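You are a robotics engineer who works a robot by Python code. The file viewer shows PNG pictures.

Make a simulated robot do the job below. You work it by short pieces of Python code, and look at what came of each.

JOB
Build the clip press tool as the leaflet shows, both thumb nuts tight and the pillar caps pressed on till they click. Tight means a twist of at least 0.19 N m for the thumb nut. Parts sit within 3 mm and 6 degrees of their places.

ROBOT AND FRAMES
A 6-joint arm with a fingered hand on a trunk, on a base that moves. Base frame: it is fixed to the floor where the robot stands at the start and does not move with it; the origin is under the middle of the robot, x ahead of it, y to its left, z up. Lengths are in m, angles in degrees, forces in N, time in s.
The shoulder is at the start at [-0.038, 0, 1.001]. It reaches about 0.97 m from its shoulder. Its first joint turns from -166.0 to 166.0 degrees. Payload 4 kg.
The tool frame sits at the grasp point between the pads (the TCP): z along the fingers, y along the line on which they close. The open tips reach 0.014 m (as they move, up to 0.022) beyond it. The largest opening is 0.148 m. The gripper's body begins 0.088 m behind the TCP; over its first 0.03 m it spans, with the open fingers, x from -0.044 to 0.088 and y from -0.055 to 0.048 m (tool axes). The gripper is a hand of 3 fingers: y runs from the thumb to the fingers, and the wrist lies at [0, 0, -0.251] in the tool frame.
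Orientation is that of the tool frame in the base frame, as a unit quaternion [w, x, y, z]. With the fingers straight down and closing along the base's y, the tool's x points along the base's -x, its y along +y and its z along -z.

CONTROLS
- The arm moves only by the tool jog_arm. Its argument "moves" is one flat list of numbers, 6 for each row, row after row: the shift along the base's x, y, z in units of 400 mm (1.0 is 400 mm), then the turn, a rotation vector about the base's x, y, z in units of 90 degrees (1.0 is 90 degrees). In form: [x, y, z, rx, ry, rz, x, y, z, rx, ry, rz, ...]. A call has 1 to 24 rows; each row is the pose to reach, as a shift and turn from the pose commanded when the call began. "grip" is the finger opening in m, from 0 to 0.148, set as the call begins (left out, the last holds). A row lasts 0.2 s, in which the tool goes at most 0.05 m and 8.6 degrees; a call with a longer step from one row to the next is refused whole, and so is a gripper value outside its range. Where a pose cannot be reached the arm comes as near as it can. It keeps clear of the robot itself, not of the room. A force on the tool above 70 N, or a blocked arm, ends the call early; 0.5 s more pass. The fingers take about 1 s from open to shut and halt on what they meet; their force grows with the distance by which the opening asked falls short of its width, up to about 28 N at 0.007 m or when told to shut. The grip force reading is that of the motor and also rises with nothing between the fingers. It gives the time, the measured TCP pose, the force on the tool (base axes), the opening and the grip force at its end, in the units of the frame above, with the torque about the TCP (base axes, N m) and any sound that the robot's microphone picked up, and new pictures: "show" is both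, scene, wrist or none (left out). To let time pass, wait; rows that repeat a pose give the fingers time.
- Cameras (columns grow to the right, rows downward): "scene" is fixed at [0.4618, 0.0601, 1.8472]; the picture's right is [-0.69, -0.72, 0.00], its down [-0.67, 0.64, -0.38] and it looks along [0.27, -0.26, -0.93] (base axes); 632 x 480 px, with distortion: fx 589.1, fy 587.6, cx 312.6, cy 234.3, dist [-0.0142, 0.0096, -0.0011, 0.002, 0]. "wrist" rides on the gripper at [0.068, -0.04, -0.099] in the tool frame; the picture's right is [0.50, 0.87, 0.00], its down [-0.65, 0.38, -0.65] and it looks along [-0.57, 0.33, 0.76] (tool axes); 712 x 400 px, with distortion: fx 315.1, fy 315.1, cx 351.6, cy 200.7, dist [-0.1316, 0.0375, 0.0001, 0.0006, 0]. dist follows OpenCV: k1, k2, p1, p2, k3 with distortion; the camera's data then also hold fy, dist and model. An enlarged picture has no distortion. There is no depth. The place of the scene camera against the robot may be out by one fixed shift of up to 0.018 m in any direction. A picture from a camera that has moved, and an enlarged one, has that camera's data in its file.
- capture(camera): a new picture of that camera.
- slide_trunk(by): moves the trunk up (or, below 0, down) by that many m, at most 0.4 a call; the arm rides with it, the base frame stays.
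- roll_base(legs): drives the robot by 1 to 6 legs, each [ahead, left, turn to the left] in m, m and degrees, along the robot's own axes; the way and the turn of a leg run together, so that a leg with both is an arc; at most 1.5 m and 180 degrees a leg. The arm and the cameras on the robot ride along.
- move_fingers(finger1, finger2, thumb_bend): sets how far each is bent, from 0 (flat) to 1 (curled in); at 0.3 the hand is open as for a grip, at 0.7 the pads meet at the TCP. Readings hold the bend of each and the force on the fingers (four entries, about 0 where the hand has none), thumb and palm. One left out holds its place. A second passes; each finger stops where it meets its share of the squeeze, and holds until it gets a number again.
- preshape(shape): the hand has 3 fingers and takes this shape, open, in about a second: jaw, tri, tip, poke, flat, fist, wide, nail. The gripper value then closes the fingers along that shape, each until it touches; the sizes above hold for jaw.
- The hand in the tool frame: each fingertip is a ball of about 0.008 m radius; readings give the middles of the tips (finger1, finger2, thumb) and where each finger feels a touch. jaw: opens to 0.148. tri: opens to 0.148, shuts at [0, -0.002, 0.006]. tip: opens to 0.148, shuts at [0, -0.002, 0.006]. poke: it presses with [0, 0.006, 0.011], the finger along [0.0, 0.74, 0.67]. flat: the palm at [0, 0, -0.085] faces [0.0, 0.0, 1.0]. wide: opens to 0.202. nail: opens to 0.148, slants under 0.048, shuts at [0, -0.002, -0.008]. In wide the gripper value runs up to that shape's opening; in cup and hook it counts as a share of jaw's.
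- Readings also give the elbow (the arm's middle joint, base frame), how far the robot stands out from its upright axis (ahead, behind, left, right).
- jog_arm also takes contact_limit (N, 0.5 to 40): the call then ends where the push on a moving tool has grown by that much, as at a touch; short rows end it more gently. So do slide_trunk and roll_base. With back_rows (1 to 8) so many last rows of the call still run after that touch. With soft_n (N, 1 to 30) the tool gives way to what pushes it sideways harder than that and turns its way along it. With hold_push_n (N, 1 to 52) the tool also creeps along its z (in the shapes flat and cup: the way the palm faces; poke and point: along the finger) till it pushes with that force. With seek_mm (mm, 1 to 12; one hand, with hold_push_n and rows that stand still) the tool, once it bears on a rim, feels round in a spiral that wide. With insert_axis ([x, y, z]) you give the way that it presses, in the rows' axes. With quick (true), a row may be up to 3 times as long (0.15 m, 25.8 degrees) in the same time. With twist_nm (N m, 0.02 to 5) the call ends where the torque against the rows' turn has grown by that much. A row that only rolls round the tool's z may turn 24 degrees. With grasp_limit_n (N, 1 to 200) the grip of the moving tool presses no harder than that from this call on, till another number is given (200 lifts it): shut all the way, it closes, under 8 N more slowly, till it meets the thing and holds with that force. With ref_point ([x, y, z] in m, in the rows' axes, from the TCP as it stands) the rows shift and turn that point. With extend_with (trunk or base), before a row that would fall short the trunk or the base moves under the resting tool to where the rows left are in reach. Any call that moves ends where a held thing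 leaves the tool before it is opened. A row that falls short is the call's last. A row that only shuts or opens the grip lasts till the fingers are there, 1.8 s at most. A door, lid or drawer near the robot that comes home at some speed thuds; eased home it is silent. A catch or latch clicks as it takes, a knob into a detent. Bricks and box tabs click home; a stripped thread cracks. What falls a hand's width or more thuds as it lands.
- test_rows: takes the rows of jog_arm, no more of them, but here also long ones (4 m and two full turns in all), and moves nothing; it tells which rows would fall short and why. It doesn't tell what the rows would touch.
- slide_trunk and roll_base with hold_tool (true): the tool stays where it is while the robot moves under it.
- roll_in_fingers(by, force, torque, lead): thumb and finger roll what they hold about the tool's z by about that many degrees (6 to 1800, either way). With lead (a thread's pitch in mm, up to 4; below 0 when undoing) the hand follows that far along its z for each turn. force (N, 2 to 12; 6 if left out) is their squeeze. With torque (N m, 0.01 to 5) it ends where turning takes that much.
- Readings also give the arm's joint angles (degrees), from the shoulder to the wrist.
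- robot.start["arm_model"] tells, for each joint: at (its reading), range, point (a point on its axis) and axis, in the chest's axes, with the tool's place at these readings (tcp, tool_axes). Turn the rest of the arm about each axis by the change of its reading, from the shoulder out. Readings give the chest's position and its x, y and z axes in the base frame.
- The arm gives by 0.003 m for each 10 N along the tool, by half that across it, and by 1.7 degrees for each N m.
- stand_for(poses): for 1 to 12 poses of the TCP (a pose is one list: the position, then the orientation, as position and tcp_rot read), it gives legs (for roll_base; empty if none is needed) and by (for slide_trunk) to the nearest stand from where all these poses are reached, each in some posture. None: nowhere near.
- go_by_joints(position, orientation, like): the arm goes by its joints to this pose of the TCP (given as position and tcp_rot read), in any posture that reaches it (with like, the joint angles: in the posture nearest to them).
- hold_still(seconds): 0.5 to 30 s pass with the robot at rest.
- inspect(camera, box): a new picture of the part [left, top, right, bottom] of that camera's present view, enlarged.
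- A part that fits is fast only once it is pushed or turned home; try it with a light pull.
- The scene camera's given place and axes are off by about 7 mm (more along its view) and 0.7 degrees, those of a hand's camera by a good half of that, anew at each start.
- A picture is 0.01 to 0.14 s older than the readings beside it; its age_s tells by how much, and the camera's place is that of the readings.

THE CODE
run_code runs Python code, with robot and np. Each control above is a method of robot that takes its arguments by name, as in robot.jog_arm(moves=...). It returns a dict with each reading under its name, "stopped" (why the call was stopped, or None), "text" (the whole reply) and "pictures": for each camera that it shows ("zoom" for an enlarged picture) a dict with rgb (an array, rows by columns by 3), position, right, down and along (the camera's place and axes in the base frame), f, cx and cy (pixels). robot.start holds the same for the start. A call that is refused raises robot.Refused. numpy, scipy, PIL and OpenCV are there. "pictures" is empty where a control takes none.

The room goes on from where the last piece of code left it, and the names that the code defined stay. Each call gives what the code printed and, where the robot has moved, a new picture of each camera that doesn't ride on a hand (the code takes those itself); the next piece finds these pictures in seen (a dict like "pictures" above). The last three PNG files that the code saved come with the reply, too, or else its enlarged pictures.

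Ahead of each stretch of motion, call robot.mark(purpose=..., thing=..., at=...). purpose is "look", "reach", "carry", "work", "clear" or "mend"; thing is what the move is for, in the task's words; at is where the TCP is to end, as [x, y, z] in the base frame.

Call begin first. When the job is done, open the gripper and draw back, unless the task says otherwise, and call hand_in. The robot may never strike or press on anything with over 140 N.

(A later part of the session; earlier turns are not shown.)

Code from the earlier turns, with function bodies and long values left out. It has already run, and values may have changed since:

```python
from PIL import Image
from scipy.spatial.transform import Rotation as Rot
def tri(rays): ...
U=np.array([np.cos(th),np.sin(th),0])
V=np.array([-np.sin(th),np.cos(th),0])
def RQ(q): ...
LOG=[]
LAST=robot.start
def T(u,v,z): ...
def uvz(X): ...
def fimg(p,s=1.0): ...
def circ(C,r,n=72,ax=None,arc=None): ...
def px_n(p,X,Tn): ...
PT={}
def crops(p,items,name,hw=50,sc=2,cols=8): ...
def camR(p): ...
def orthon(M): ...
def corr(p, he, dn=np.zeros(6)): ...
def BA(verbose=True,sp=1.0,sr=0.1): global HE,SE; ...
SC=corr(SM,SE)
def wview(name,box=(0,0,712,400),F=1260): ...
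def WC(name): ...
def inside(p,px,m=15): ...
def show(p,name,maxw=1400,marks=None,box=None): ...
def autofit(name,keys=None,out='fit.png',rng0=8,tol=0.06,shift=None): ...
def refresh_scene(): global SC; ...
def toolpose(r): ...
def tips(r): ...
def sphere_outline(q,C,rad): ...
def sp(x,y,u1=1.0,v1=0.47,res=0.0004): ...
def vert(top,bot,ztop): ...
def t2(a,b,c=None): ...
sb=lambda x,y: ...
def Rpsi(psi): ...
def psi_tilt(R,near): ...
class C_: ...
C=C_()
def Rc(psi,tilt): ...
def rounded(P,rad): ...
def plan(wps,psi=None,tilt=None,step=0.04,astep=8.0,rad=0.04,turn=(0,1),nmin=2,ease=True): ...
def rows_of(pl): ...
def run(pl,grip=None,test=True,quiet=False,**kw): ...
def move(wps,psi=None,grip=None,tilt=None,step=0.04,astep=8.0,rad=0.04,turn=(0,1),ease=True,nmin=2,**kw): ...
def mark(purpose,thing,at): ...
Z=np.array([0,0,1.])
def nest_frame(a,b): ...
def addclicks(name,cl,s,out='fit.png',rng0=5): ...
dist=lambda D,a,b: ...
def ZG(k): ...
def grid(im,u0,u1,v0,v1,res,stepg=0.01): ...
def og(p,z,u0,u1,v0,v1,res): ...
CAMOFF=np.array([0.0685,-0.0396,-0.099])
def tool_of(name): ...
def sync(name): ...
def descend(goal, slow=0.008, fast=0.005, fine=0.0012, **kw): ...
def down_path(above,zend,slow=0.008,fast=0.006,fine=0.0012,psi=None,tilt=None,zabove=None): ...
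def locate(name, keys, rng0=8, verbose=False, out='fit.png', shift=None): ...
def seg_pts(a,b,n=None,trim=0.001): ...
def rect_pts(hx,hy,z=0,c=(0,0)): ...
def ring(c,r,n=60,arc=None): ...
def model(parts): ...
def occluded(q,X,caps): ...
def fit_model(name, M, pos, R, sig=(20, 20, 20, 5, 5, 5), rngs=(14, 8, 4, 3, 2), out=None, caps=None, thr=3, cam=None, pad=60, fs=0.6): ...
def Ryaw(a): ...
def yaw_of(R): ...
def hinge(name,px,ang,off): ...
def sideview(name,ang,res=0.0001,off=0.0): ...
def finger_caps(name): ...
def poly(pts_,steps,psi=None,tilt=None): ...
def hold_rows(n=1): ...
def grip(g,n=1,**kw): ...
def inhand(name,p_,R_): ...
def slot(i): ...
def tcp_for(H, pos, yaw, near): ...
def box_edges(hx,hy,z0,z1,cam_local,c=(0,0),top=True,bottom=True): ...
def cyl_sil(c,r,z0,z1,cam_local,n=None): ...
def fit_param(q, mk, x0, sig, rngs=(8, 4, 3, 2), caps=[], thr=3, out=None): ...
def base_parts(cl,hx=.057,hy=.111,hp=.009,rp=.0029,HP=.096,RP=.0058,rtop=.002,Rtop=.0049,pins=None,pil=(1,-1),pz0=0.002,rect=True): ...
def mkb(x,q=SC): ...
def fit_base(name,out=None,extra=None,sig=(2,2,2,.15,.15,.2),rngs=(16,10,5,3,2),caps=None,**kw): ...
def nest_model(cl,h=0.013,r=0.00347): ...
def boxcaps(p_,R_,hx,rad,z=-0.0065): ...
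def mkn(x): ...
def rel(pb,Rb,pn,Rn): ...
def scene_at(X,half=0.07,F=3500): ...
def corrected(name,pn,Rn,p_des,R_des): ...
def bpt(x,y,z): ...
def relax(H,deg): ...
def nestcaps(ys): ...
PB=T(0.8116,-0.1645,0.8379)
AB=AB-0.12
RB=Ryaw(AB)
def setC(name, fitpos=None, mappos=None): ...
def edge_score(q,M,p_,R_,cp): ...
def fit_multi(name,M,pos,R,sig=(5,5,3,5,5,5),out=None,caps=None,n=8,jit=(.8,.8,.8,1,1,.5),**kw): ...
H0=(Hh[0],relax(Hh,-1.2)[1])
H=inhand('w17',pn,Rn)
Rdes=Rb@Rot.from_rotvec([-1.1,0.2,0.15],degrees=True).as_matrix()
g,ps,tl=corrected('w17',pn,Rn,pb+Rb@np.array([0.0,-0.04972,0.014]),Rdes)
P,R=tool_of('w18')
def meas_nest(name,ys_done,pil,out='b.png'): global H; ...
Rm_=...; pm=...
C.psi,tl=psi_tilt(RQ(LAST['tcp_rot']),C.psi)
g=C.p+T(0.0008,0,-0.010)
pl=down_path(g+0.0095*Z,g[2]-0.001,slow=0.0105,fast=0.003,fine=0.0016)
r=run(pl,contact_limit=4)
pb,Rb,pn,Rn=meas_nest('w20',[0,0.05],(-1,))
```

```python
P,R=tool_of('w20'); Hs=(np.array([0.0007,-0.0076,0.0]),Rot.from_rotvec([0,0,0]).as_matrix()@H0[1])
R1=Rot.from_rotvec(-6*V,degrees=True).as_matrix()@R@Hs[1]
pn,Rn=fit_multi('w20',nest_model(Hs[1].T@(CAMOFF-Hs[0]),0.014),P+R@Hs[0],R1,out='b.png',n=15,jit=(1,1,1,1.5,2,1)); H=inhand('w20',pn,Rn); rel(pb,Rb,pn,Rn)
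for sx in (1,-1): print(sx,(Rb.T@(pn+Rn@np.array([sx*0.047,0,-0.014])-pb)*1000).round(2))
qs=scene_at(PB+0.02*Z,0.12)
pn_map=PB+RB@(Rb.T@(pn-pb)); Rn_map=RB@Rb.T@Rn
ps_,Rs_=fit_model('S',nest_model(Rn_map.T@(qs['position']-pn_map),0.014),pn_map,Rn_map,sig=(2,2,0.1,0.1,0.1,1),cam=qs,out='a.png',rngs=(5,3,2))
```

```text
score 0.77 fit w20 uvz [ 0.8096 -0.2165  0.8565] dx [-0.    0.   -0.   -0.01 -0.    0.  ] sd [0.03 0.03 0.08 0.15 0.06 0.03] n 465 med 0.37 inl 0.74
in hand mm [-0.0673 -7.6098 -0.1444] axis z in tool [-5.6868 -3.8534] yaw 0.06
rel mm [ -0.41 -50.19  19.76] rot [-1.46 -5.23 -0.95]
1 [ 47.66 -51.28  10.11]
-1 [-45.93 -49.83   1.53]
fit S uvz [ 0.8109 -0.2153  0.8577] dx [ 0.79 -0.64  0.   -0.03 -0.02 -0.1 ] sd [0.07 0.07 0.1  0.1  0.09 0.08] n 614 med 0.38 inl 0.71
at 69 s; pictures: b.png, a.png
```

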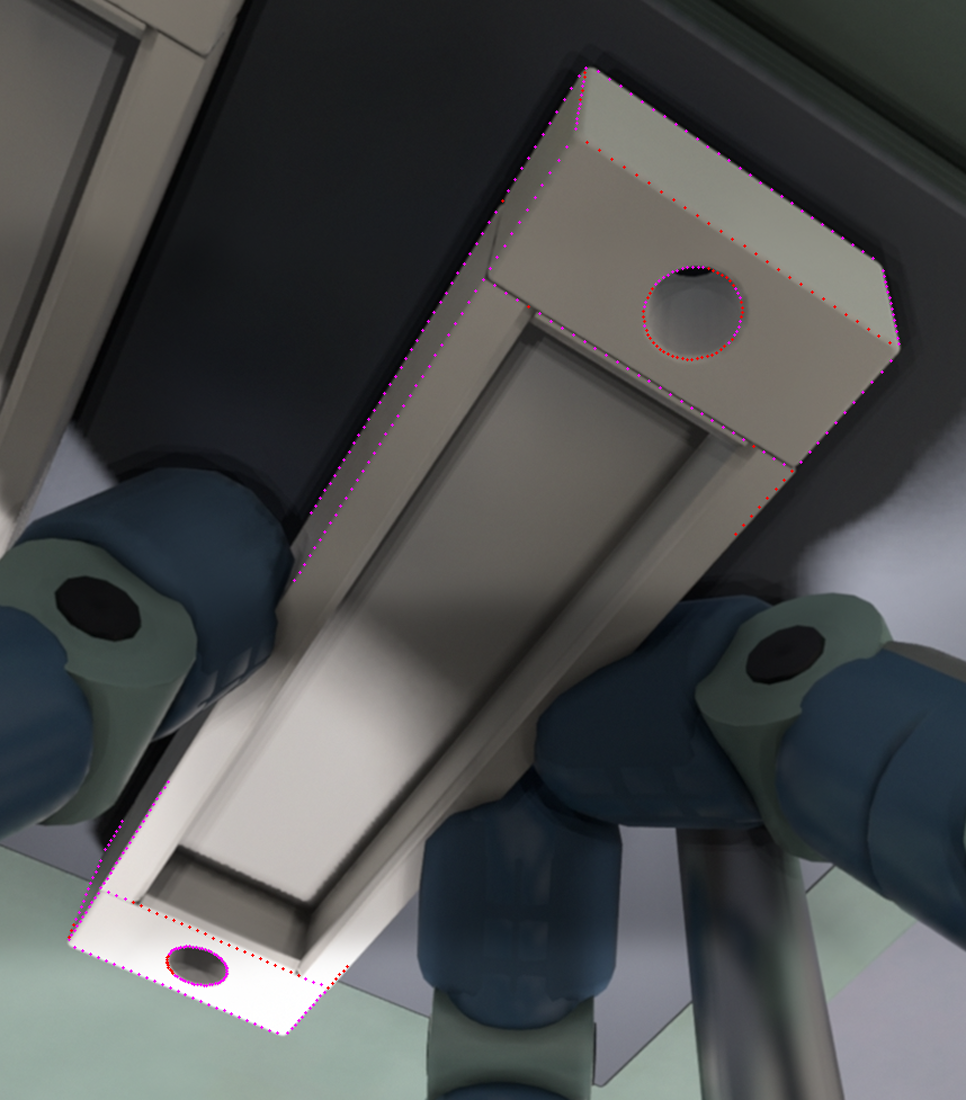

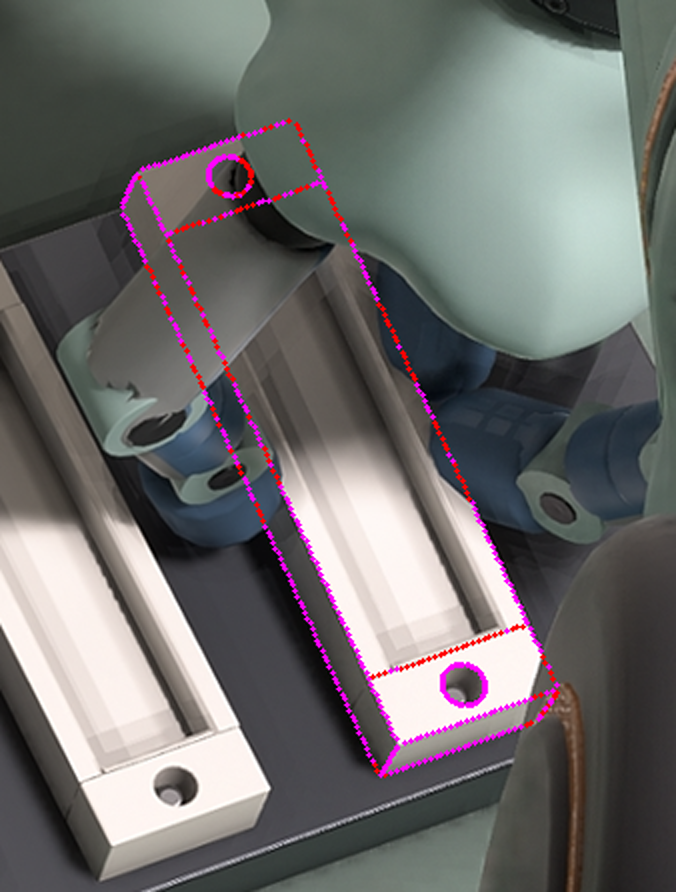

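```python
p0=C.p.copy(); ps=C.psi+1.3
g=p0+T(-0.0002,0.0009,-0.0058)
mark('mend','third nest onto the right pins',g)
pl=[(p0+T(0,0.0003,0.0007),C.psi+0.5,C.tilt),(p0+T(-0.0002,0.0009,0.0007),ps,C.tilt),(p0+T(-0.0002,0.0009,0.0007),ps,C.tilt)]+[(g+z*Z,ps,C.tilt) for z in np.arange(0.0052,-0.0011,-0.00125)]
r=run(pl,contact_limit=5); print('left mm',(C.p[2]-g[2])*1000,r['finger forces'])
p=wview('w21'); P,R=tool_of('w21')
Hm=(H[0],Rot.from_rotvec(0.5*Rot.from_matrix(Hs[1]@H[1].T).as_rotvec()).as_matrix()@H[1])
pn,Rn=fit_multi('w21',nest_model(Hs[1].T@(CAMOFF-Hs[0]),0.014),P+R@Hm[0],R@Hm[1],out='b.png',n=18,jit=(.5,.5,.7,1,2.5,.5)); H=inhand('w21',pn,Rn)
pb,Rb=fit_base('w21',None,pins=[],pil=(-1,),caps=boxcaps(pn,Rn,0.053,0.018)+nestcaps([0,0.05]),rngs=(20,12,6,3,2),sig=(2,2,2,.12,.12,.12)); rel(pb,Rb,pn,Rn)
```

```text
t 71.1 stop stopped in row 9: the force on the tool changed by as much as was asked; the commanded pose now lies on the row's line, as far along as the tool got | uvz [ 0.8118 -0.2221  0.8518] F [-0.1, -0.8, 1.5] T [0.0, 0.0, -0.02] w 0.0312 gf 14.1 
    stopped in row 9: the force on the tool changed by as much as was asked; the commanded pose now lies on the row's line, as far along as the tool got
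left mm 0.500000000000056 [8.0, 7.7, 0.0, 0.0, 15.3, 0.1]
score 0.77 fit w21 uvz [ 0.81   -0.215   0.8524] dx [-0.   -0.   -0.01  0.    0.   -0.  ] sd [0.03 0.03 0.08 0.13 0.07 0.03] n 477 med 0.34 inl 0.74
in hand mm [ 0.4991 -7.5464 -0.0726] axis z in tool [-0.4847 -3.6271] yaw 0.24
fit w21 uvz [ 0.8109 -0.1658  0.8375] dx [-0.71 -1.28 -0.38  0.02  0.08 -0.05] sd [0.09 0.07 0.12 0.04 0.07 0.06] n 151 med 0.33 inl 0.7
rel mm [  0.19 -49.25  14.94] rot [-0.81 -0.2   0.45]
at 71 s; pictures: scene, b.png
```

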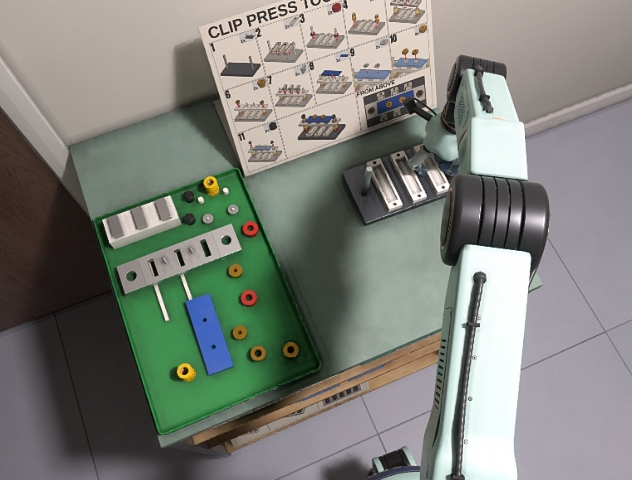

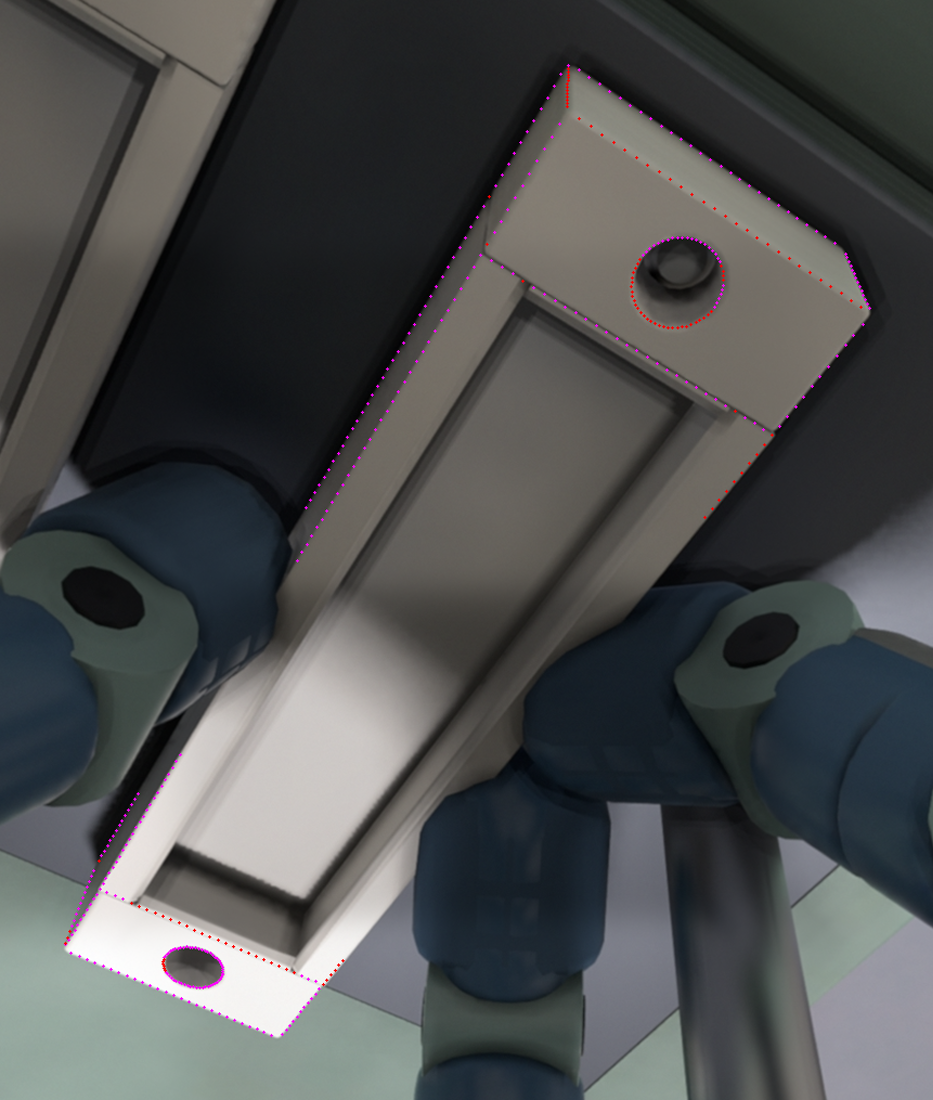

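```python
def resync():
    C.psi,tl=psi_tilt(RQ(LAST['tcp_rot']),C.psi); C.tilt=tl*np.array([1,1,0]); C.p=np.array(LAST['position'])
resync()
top=C.p.copy(); top[2]=0.968
mark('clear','third nest',top)
r=run(hold_rows()+plan([top],tilt=np.zeros(3),step=0.035,turn=(0.3,1)),grip=0.0465)
g=PT['red1']-0.026*V; g[2]=0.878
mark('reach','red spacer by the rim',g)
pl=plan([T(0.81,0.0,0.972),np.r_[g[:2],0.94],g],-180,rad=[0.05,0.04],turn=(0,0.9),step=0.045); print(len(pl))
r=run(pl,grip=0.036); print(r['fingertips'])
p=wview('w22'); 
show(WC('w22'),'a.png',marks={k:PT[k] for k in PT if k[0]!='n' or k[:3]=='nut'},maxw=1400)
```

```text
t 73.4 stop None | uvz [ 0.8109 -0.2226  0.9689] F [-1.1, -0.3, -0.7] T [0.01, -0.01, -0.01] w 0.047 gf 0.1 
    read-cmd mm [-0.9851 -0.4996  0.9   ] psi -180.56 -180.57 tilt [-0.338  -0.0631] j [31.8, 51.2, 0.0, 58.6, 3.1, 65.2, 57.8] chest z 1.154
11
t 76.1 stop None | uvz [0.8286 0.1253 0.8789] F [0.2, 0.3, -0.5] T [-0.06, 0.02, -0.02] w 0.0356 gf 0.0 
    read-cmd mm [-1.1847  0.0637  0.9   ] psi -179.98 -180.0 tilt [-0.3593  0.0478] j [-0.4, 46.2, 0.0, 84.4, -0.5, 43.7, 91.0] chest z 1.1541
[[0.0226, 0.013, 0.0059], [-0.0227, 0.0129, 0.0061], [-0.0005, -0.0257, 0.0067]]
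at 76 s; pictures: scene, a.png
```

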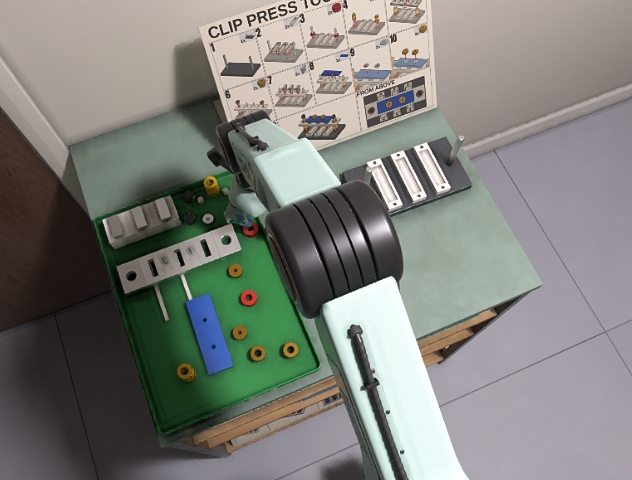

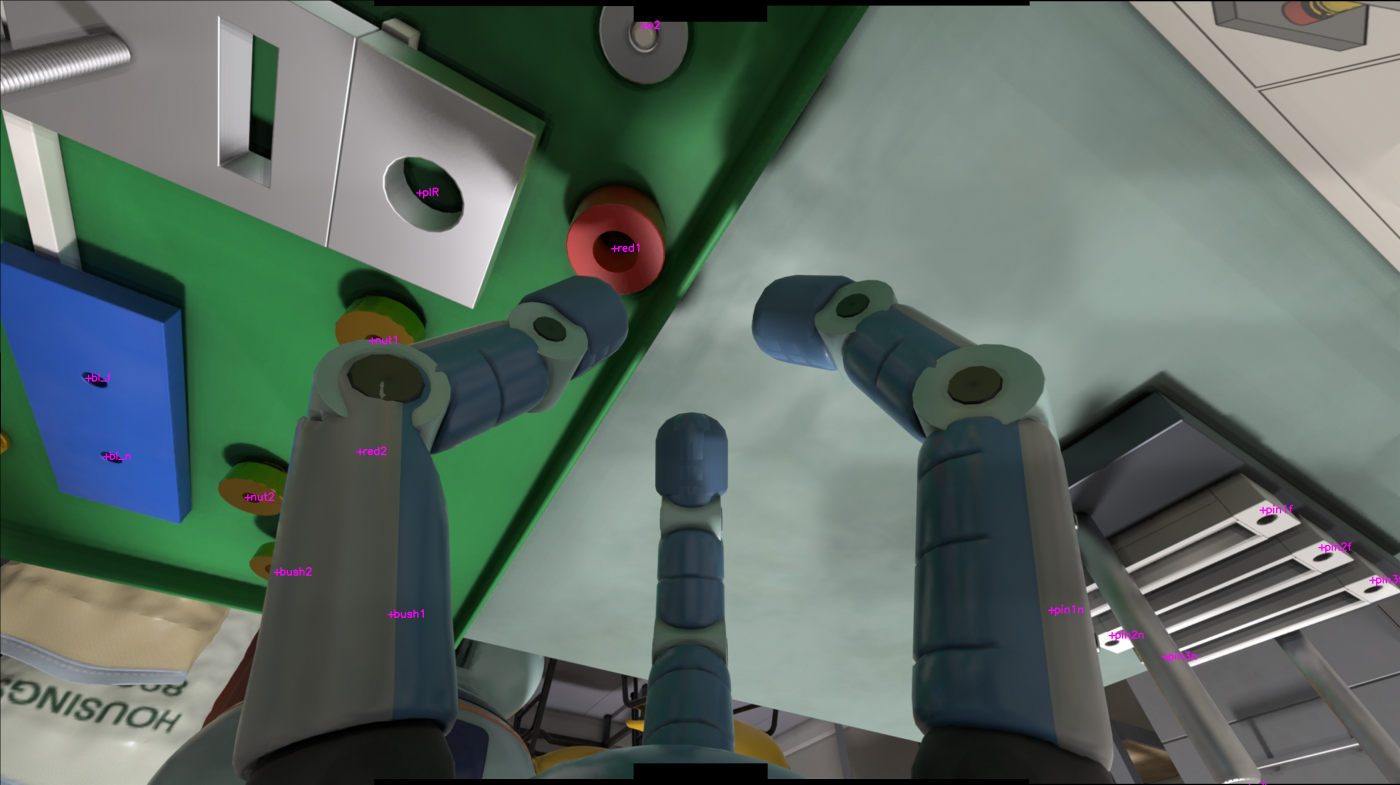

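```python
locate('w22',['red1','plR','bl_f','bl_n','nut2'],rng0=12,out=None); setC('w22')
q=WC('w22'); fimg(q); cp=finger_caps('w22')
def mkr(x):
    M=model([ring((0,0,0),x[2]*1e-3,90),ring((0,0,0),x[3]*1e-3,70)]); return PT['red1']+T(x[0],x[1],0)*1e-3+M[0],M[1]
xr=fit_param(q,mkr,[0,0,13.85,6.45],[1,1,.5,.5],caps=cp,out='b.png')
zt=PT['red1'][2]; g0=PT['red1']-0.0257*V+0.0003*U; g0[2]=zt+0.0098
mark('work','red spacer by the rim',T(0.776,0.1325,0.850))
pl=down_path(g0+0.016*Z,g0[2],slow=0.006,fast=0.007,fine=0.0012,psi=-180,tilt=np.zeros(3))
for f in [0.0,0.08,0.26,0.5,0.74,0.92,1]: pl.append((g0+T(-0.0545*f,0.0065*f,0.0003),-180,np.zeros(3)))
print(len(pl))
r=run(pl,contact_limit=2.5,back_rows=7); print(r['fingertips'],r['finger forces'],r.get('touch'))
p=wview('w23'); locate('w23',['plR','bl_f','bl_n','nut1'],rng0=12,out=None); setC('w23')
show(WC('w23'),'a.png',marks={**{k:PT[k] for k in PT if k[0]!='n' or k[:3]=='nut'},'exp':circ(T(0.776,0.158,zt),0.01385)[0]},maxw=1400)
```

```text
locate w22 dn [ 1.4533  0.3625  1.2742 -0.0259 -0.0247  0.0198] {'red1': 0.17, 'plR': 0.33, 'bl_f': 0.05, 'bl_n': 0.03, 'nut2': 0.04}
setC [0.828  0.1258 0.8793] was off mm [-1.784   0.5651  1.2518] psi -180.06 tilt [-0.3135 -0.0214]
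param [-0.16  0.06 13.84  6.41] sd [0.04 0.03 0.04 0.03] med 0.29 inl 0.72
17
t 81.5 stop None | uvz [0.7845 0.1307 0.849 ] F [-0.2, 0.6, 0.2] T [0.03, 0.01, 0.01] w 0.0368 gf 0.0 
    read-cmd mm [ 8.9035 -1.3659  0.1945] psi -179.62 -180 tilt [ 0.1344 -0.0905] j [-0.8, 44.7, 0.0, 95.0, -0.1, 34.5, 90.8] chest z 1.154
[[0.0226, 0.013, 0.0059], [-0.0227, 0.0129, 0.0061], [-0.0005, -0.0257, 0.0067]] [0.0, 0.0, 0.2, 0.0, 1.7, 0.1] [None, None, [-0.0006, -0.0284, 0.0095]]
locate w23 dn [-0.4574  0.5175  0.2263  0.087   0.0485 -0.0432] {'plR': 0.06, 'bl_n': 0.04, 'nut1': 0.16}
setC [0.784  0.1307 0.8481] was off mm [ 8.4414 -1.3508 -0.7012] psi -179.81 tilt [ 0.0962 -0.1215]
at 81 s; pictures: scene, b.png, a.png
```

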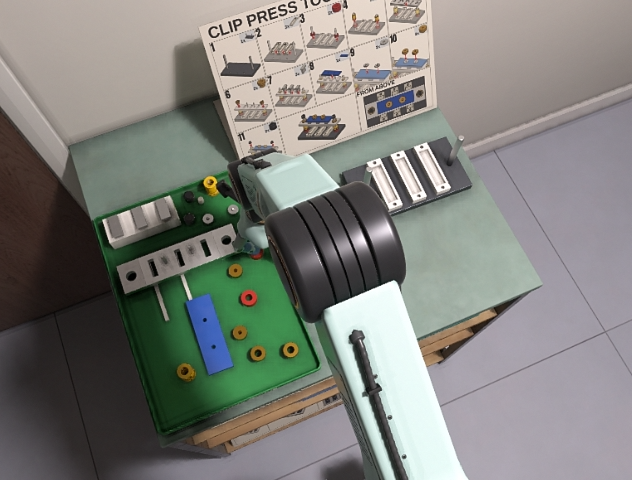

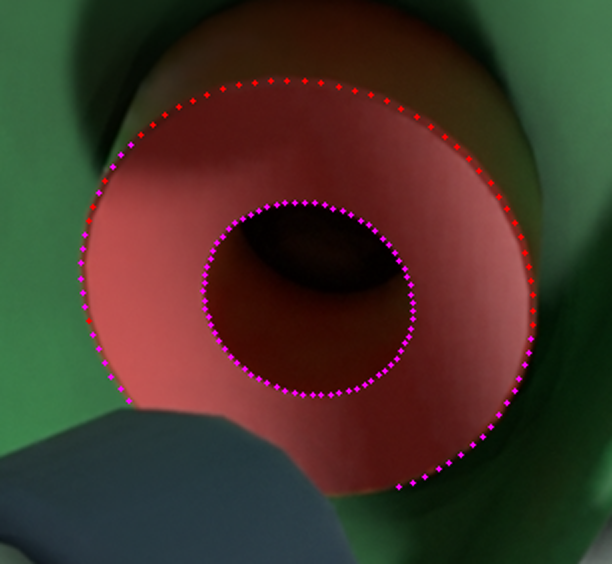

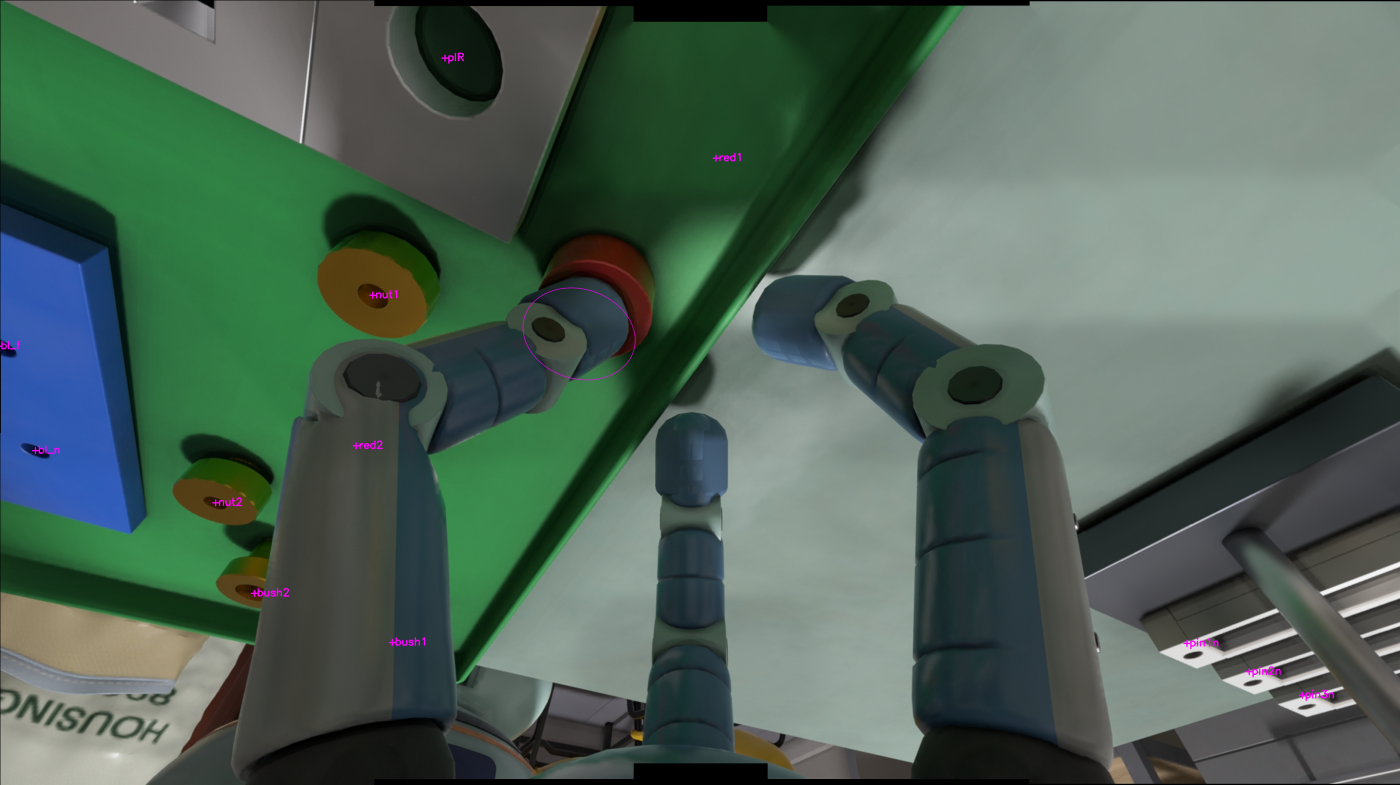

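```python
print(LOG[-1]['text'].split('\n')[-1])
p0=C.p.copy(); c1=T(0.776,0.158,zt)
mark('reach','red spacer by the rim',c1+0.018*Z)
pl=poly([p0+T(-0.0085,0.0018,0.0002),p0+T(-0.0085,0.0018,0.0075),T(0.776,0.140,zt+0.019),T(0.776,0.158,zt+0.019)],[0.003,0.004,0.008,0.007],psi=-180,tilt=np.zeros(3))
r=run(pl)
RED=model([ring((0,0,0),0.01384,90),ring((0,0,0),0.00642,70)])
p=wview('w24'); locate('w24',['plR','bl_f','bl_n','nut1'],rng0=12,out=None); setC('w24')
pr,Rr=fit_multi('w24',RED,c1,np.eye(3),sig=(3,3,0.3,.1,.1,.01),out='b.png',jit=(1.5,1.5,0,0,0,0)); inhand('w24',pr,Rr)
show(WC('w24'),'a.png',maxw=1200)
```

```text
chest axes: [[0.9256, -0.3652, -0.0993], [0.367, 0.9302, 0.0], [0.0923, -0.0364, 0.9951]]
t 83.7 stop None | uvz [0.7763 0.1595 0.8592] F [-0.2, -1.0, -0.1] T [0.01, -0.01, 0.03] w 0.0365 gf 0.2 
    read-cmd mm [0.323  1.5498 1.4945] psi -180.2 -180.0 tilt [ 0.0427 -0.2251] j [-3.9, 43.0, 0.0, 96.8, -0.7, 34.5, 94.8] chest z 1.1541
locate w24 dn [-0.6463  0.2042  0.2154  0.0241 -0.0179 -0.079 ] {'plR': 0.12, 'bl_f': 0.07, 'bl_n': 0.04, 'nut1': 0.1}
setC [0.7762 0.1587 0.8572] was off mm [ 0.1684  0.6686 -0.4655] psi -180.29 tilt [ 0.0461 -0.1716]
score 0.71 fit w24 uvz [0.7755 0.1596 0.8379] dx [-0.25 -0.13 -0.39  0.02 -0.03  0.  ] sd [0.16 0.09 0.25 0.1  0.1  0.01] n 149 med 0.4 inl 0.65
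in hand mm [-0.6983 -0.9438 19.3813] axis z in tool [ 0.0558 -0.0031] yaw -21.99
at 84 s; pictures: scene, b.png, a.png
```

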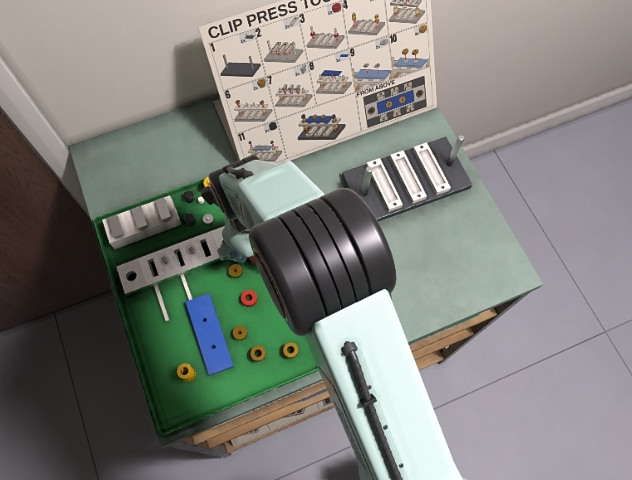

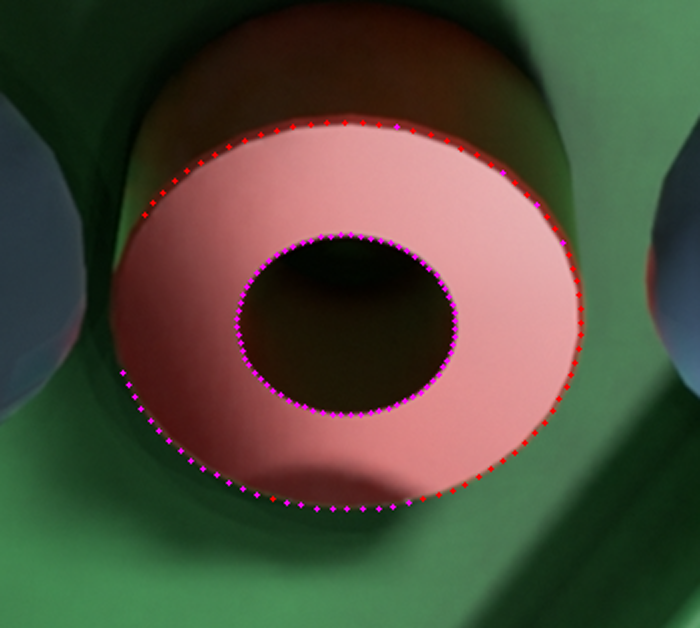

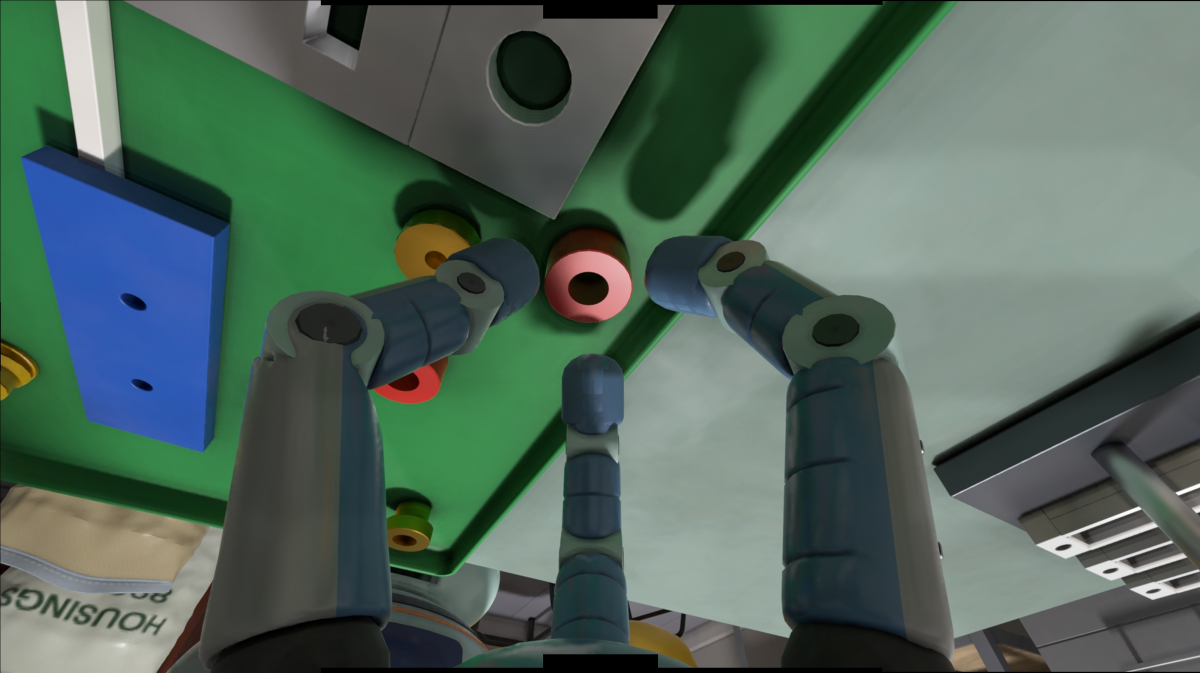

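```python
g=np.r_[pr[:2],zt+0.0018]-0.0004*V
mark('reach','first red spacer',g)
r=run(down_path(g+0.012*Z,g[2],slow=0.006,fast=0.005,fine=0.003,psi=-180,tilt=np.zeros(3)),contact_limit=3)
if not r['stopped']: r=grip(0.018,grasp_limit_n=12)
def cyl_model(ro,ri,h,cl,chamf=0.0003,bottom=True):
    a0=np.degrees(np.arctan2(cl[1],cl[0]))
    parts=[ring((0,0,0),ro-chamf,50,(a0+100,a0+260))]+([ring((0,0,0),ri,80)] if ri else [])+cyl_sil((0,0),ro,-h+0.001,-0.001,cl,14)
    if bottom: parts.append(ring((0,0,-h+chamf),ro,50,(a0-75,a0+75)))
    return model(parts)
p=wview('w25'); P,R=tool_of('w25'); q=WC('w25'); fimg(q)
pr,Rr=fit_multi('w25',RED,pr,np.eye(3),sig=(3,3,2,4,4,.01),out='b.png',jit=(1.,1.,.5,0,0,0)); H=inhand('w25',pr,Rr)
```

```text
t 85.1 stop None | uvz [0.7773 0.1587 0.8413] F [-0.2, -0.5, 0.6] T [0.01, 0.01, 0.02] w 0.0365 gf 0.1 
    read-cmd mm [ 1.7723 -0.4831  0.7945] psi -179.73 -180.0 tilt [ 0.0218 -0.1124] j [-3.8, 44.8, 0.0, 96.5, -0.6, 32.9, 94.3] chest z 1.1541
t 86.2 stop None | uvz [0.7773 0.1587 0.8413] F [0.1, -0.3, 0.4] T [-0.01, -0.01, -0.02] w 0.0251 gf 12.0 
    tips [[0.0165, 0.0087, 0.0059], [-0.0161, 0.0091, 0.0048], [0.0, -0.0198, 0.0051]] ff [8.7, 8.1, 0.0, 0.0, 8.2] touch [[0.0102, 0.0063, 0.0052], [-0.0121, 0.0065, 0.0054], [0.0002, -0.014, 0.0056]]
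score 0.92 fit w25 uvz [0.775  0.1597 0.8392] dx [ 0.15  0.08  0.22  0.02 -0.25  0.  ] sd [0.48 0.28 0.68 0.61 0.71 0.01] n 108 med 0.32 inl 0.94
in hand mm [-0.5698 -0.5015  2.2459] axis z in tool [-1.485  -0.1059] yaw -21.5
at 86 s; pictures: scene, b.png
```

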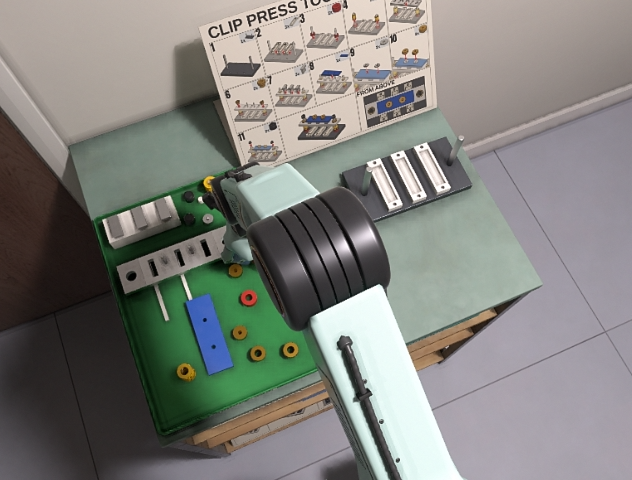

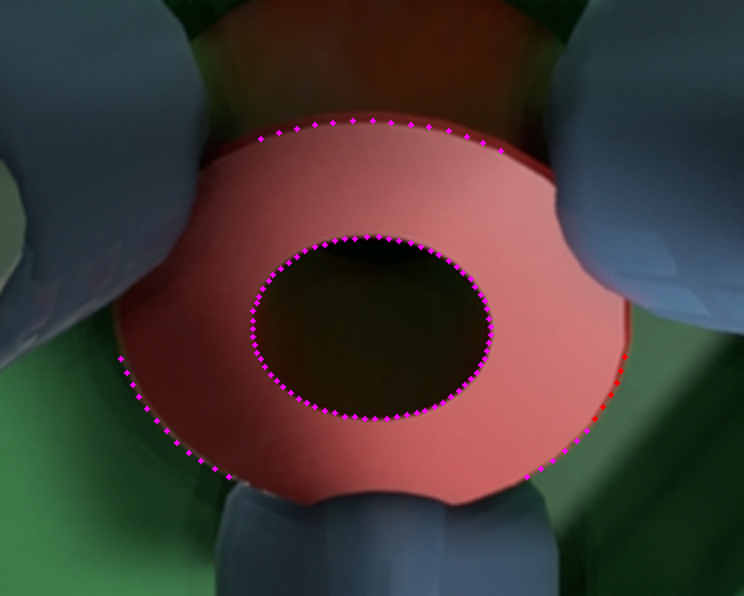

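```python
ZP=0.0958
def tcp_round(H,pos,psi): return pos-Rpsi(psi).as_matrix()@H[0]
g=tcp_round(H,bpt(0,0.09,ZP+0.007+0.014),-181); print(uvz(g))
mark('carry','first red spacer to the left pillar',g)
u_,v_,z_=uvz(g); p0_=uvz(C.p)
pl=plan([T(p0_[0],p0_[1],0.90),T(u_-0.01,v_+0.07,z_+0.018),T(u_,v_,z_+0.014),g],-181,rad=[0.04,0.06,0.014],step=0.04); print(len(pl))
r=run(pl); print(r['fingertips'],r['finger forces'])
p=wview('w26'); q=WC('w26'); P,R=tool_of('w26')
show(q,'a.png',marks={'t':circ(bpt(0,0.09,ZP),0.0049)[0],'b':circ(bpt(0,0.09,0),0.0059)[0]},maxw=1500)
qs=scene_at(bpt(0,0.09,0.09),0.06); show(qs,'b.png')
```

```text
[ 0.8141 -0.075   0.9569]
10
t 88.7 stop None | uvz [ 0.8164 -0.0758  0.9571] F [0.7, 0.9, -0.8] T [0.04, -0.01, -0.01] w 0.025 gf 12.1 
    read-cmd mm [ 2.309  -0.7843  0.1541] psi -180.67 -181.0 tilt [0.2044 0.1545] j [19.5, 42.2, 0.0, 78.0, 2.5, 54.8, 69.9] chest z 1.1541
[[0.0165, 0.0087, 0.0059], [-0.0158, 0.0099, 0.0041], [-0.0005, -0.0187, 0.0053]] [9.8, 9.3, 0.0, 0.0, 9.7, 0.0]
at 89 s; pictures: scene, a.png, b.png
```

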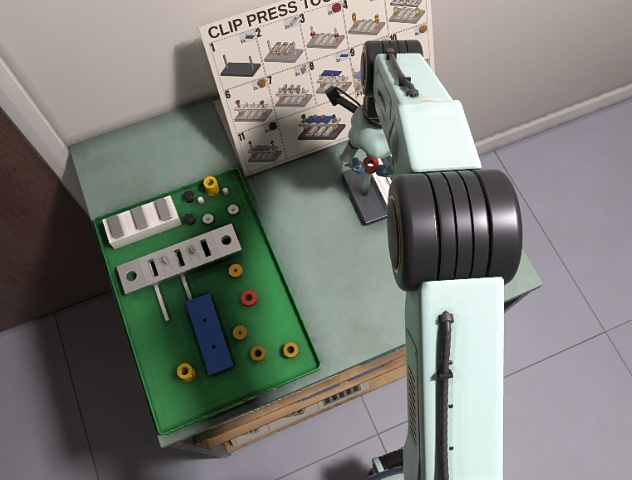

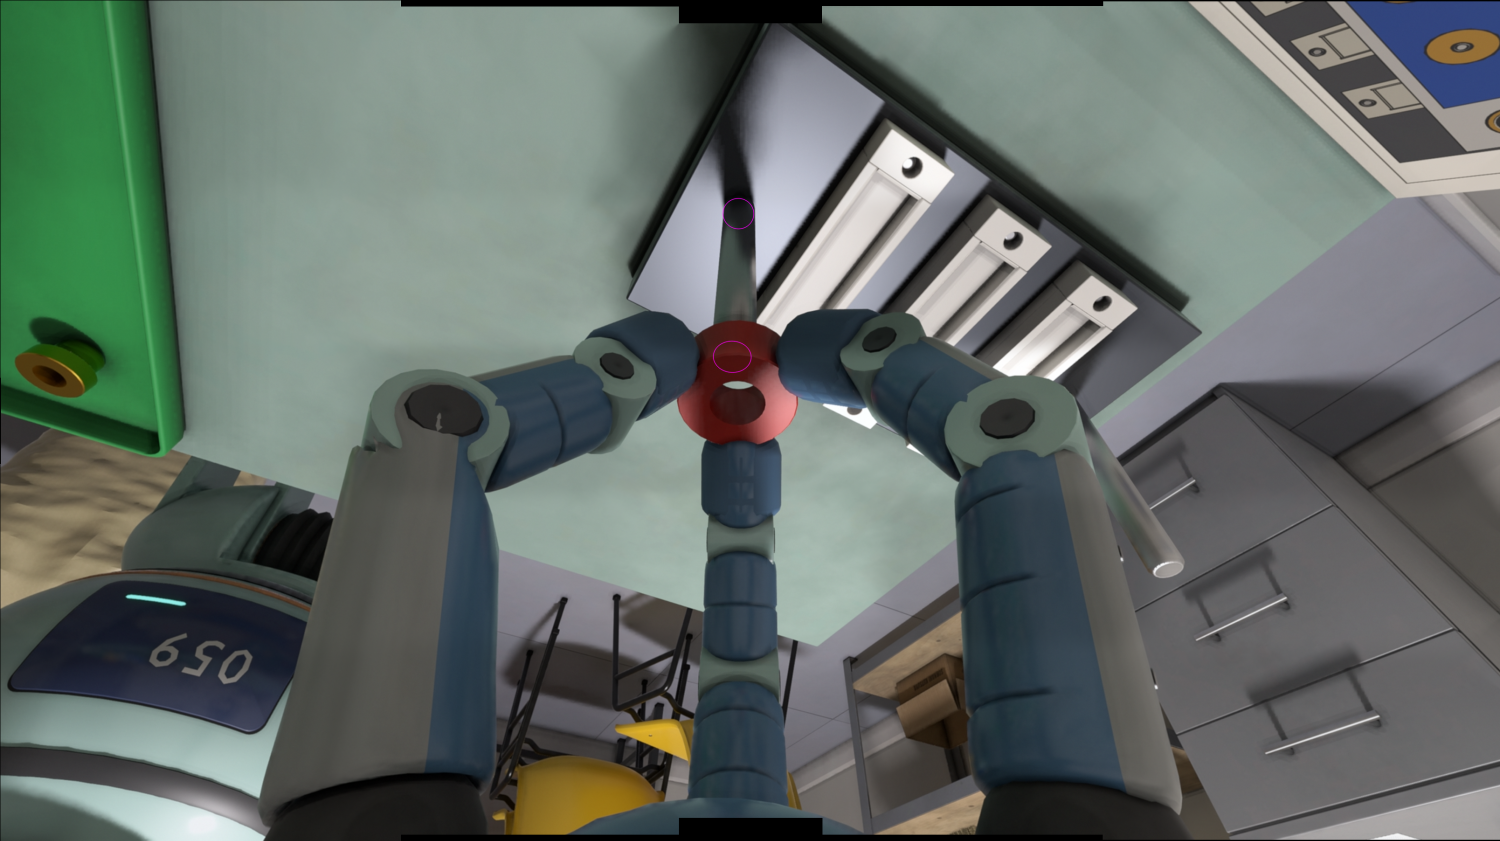

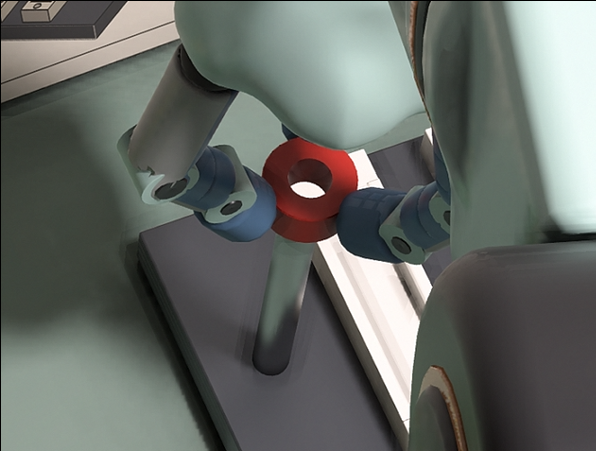

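```python
refresh_scene()
cb=PB.copy(); a2=AB
xb=fit_param(SC,lambda x:mkb(x,SC),[1.5,0.5,1.0,0,57.7,111.5,8.7,2.8,95.8,5.9,2,4.9],[2,2,1,.5,.3,.3,.5,.3,.5,.1,.1,.1])
PBS=cb+T(*xb[:3])*1e-3; RBS=Ryaw(a2+xb[3]); print(uvz(PBS),a2+xb[3])
def to_local(p_,pb,Rb): return Rb.T@(p_-pb)
def cam_local(q,pb,Rb):
    c=dict(q); c['position']=Rb.T@(q['position']-pb)
    for k in ['right','down','along']: c[k]=Rb.T@q[k]
    return c
def scene_check(M,loc,Rloc=np.eye(3),out='c.png',half=0.06,sig=(2,2,0.02,.02,.02,.01),rngs=(6,4,3,2),caps=None):
    X=PBS+RBS@loc; qs=scene_at(X,half)
    p_,R_=fit_model('S',M,X,RBS@Rloc,sig=sig,cam=qs,out=out,rngs=rngs,pad=50,caps=caps)
    return to_local(p_,PBS,RBS),RBS.T@R_,to_local(qs['position'],PBS,RBS)
def tri_local(lw,cw,ls,cs):
    dw=(lw-cw)/np.linalg.norm(lw-cw); ds=(ls-cs)/np.linalg.norm(ls-cs); X,e=tri([(cw,dw),(cs,ds)])
    print('wrist',(lw*1000).round(2),'scene',(ls*1000).round(2),'tri',(X*1000).round(2),'miss',round(2000*e[0],2)); return X
def holdcaps(p_,rad,h): return [(p_-0.3*h*Z,p_-0.7*h*Z,rad)]
P,R=tool_of('w26')
pr,Rr=fit_multi('w26',RED,P+R@H[0],R@H[1],sig=(3,3,0.7,2,2,.01),out='b.png',jit=(.5,.5,.3,0,0,0),n=4); H=inhand('w26',pr,Rr)
pb,Rb=fit_base('w26','a.png',pins=[],pil=(1,-1),caps=holdcaps(pr,0.017,0.014)+nestcaps([0,0.05,-0.05]),rngs=(14,8,4,3,2),sig=(2,2,2,.12,.12,.12))
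lw=to_local(pr,pb,Rb); cw=to_local(WC('w26')['position'],pb,Rb)
ls,Rl,cs=scene_check(RED,lw); X=tri_local(lw,cw,ls,cs); rel(pb,Rb,pr,Rr)
```

```text
param [  1.22   0.14   1.35  -0.02  57.69 111.51   8.67   2.68  95.77   5.92   1.99   4.9 ] sd [0.18 0.17 0.44 0.02 0.05 0.09 0.13 0.16 0.15 0.05 0.03 0.05] med 0.24 inl 0.91
[ 0.8128 -0.1644  0.8393] -1.2456849456304717
score 0.79 fit w26 uvz [ 0.8157 -0.0753  0.9548] dx [ 0.07  0.04  0.09  0.12 -0.09  0.  ] sd [0.33 0.2  0.44 0.58 0.61 0.01] n 106 med 0.61 inl 0.83
in hand mm [-0.1014 -0.3762  2.0248] axis z in tool [-1.3898  0.2842] yaw -21.49
fit w26 uvz [ 0.8126 -0.1644  0.8376] dx [ 1.02  0.11 -0.31 -0.02 -0.   -0.02] sd [0.07 0.06 0.22 0.08 0.11 0.04] n 199 med 0.2 inl 0.89
fit S uvz [ 0.8151 -0.0751  0.9565] dx [-0.86  0.16 -0.   -0.    0.    0.  ] sd [0.09 0.08 0.02 0.02 0.02 0.01] n 160 med 0.35 inl 0.82
wrist [  1.19  89.11 117.25] scene [  0.33  89.25 117.25] tri [  0.69  88.92 116.53] miss 0.18
rel mm [  1.19  89.11 117.25] rot [ 0.28 -1.4  22.14]
at 89 s; pictures: b.png, a.png, c.png
```

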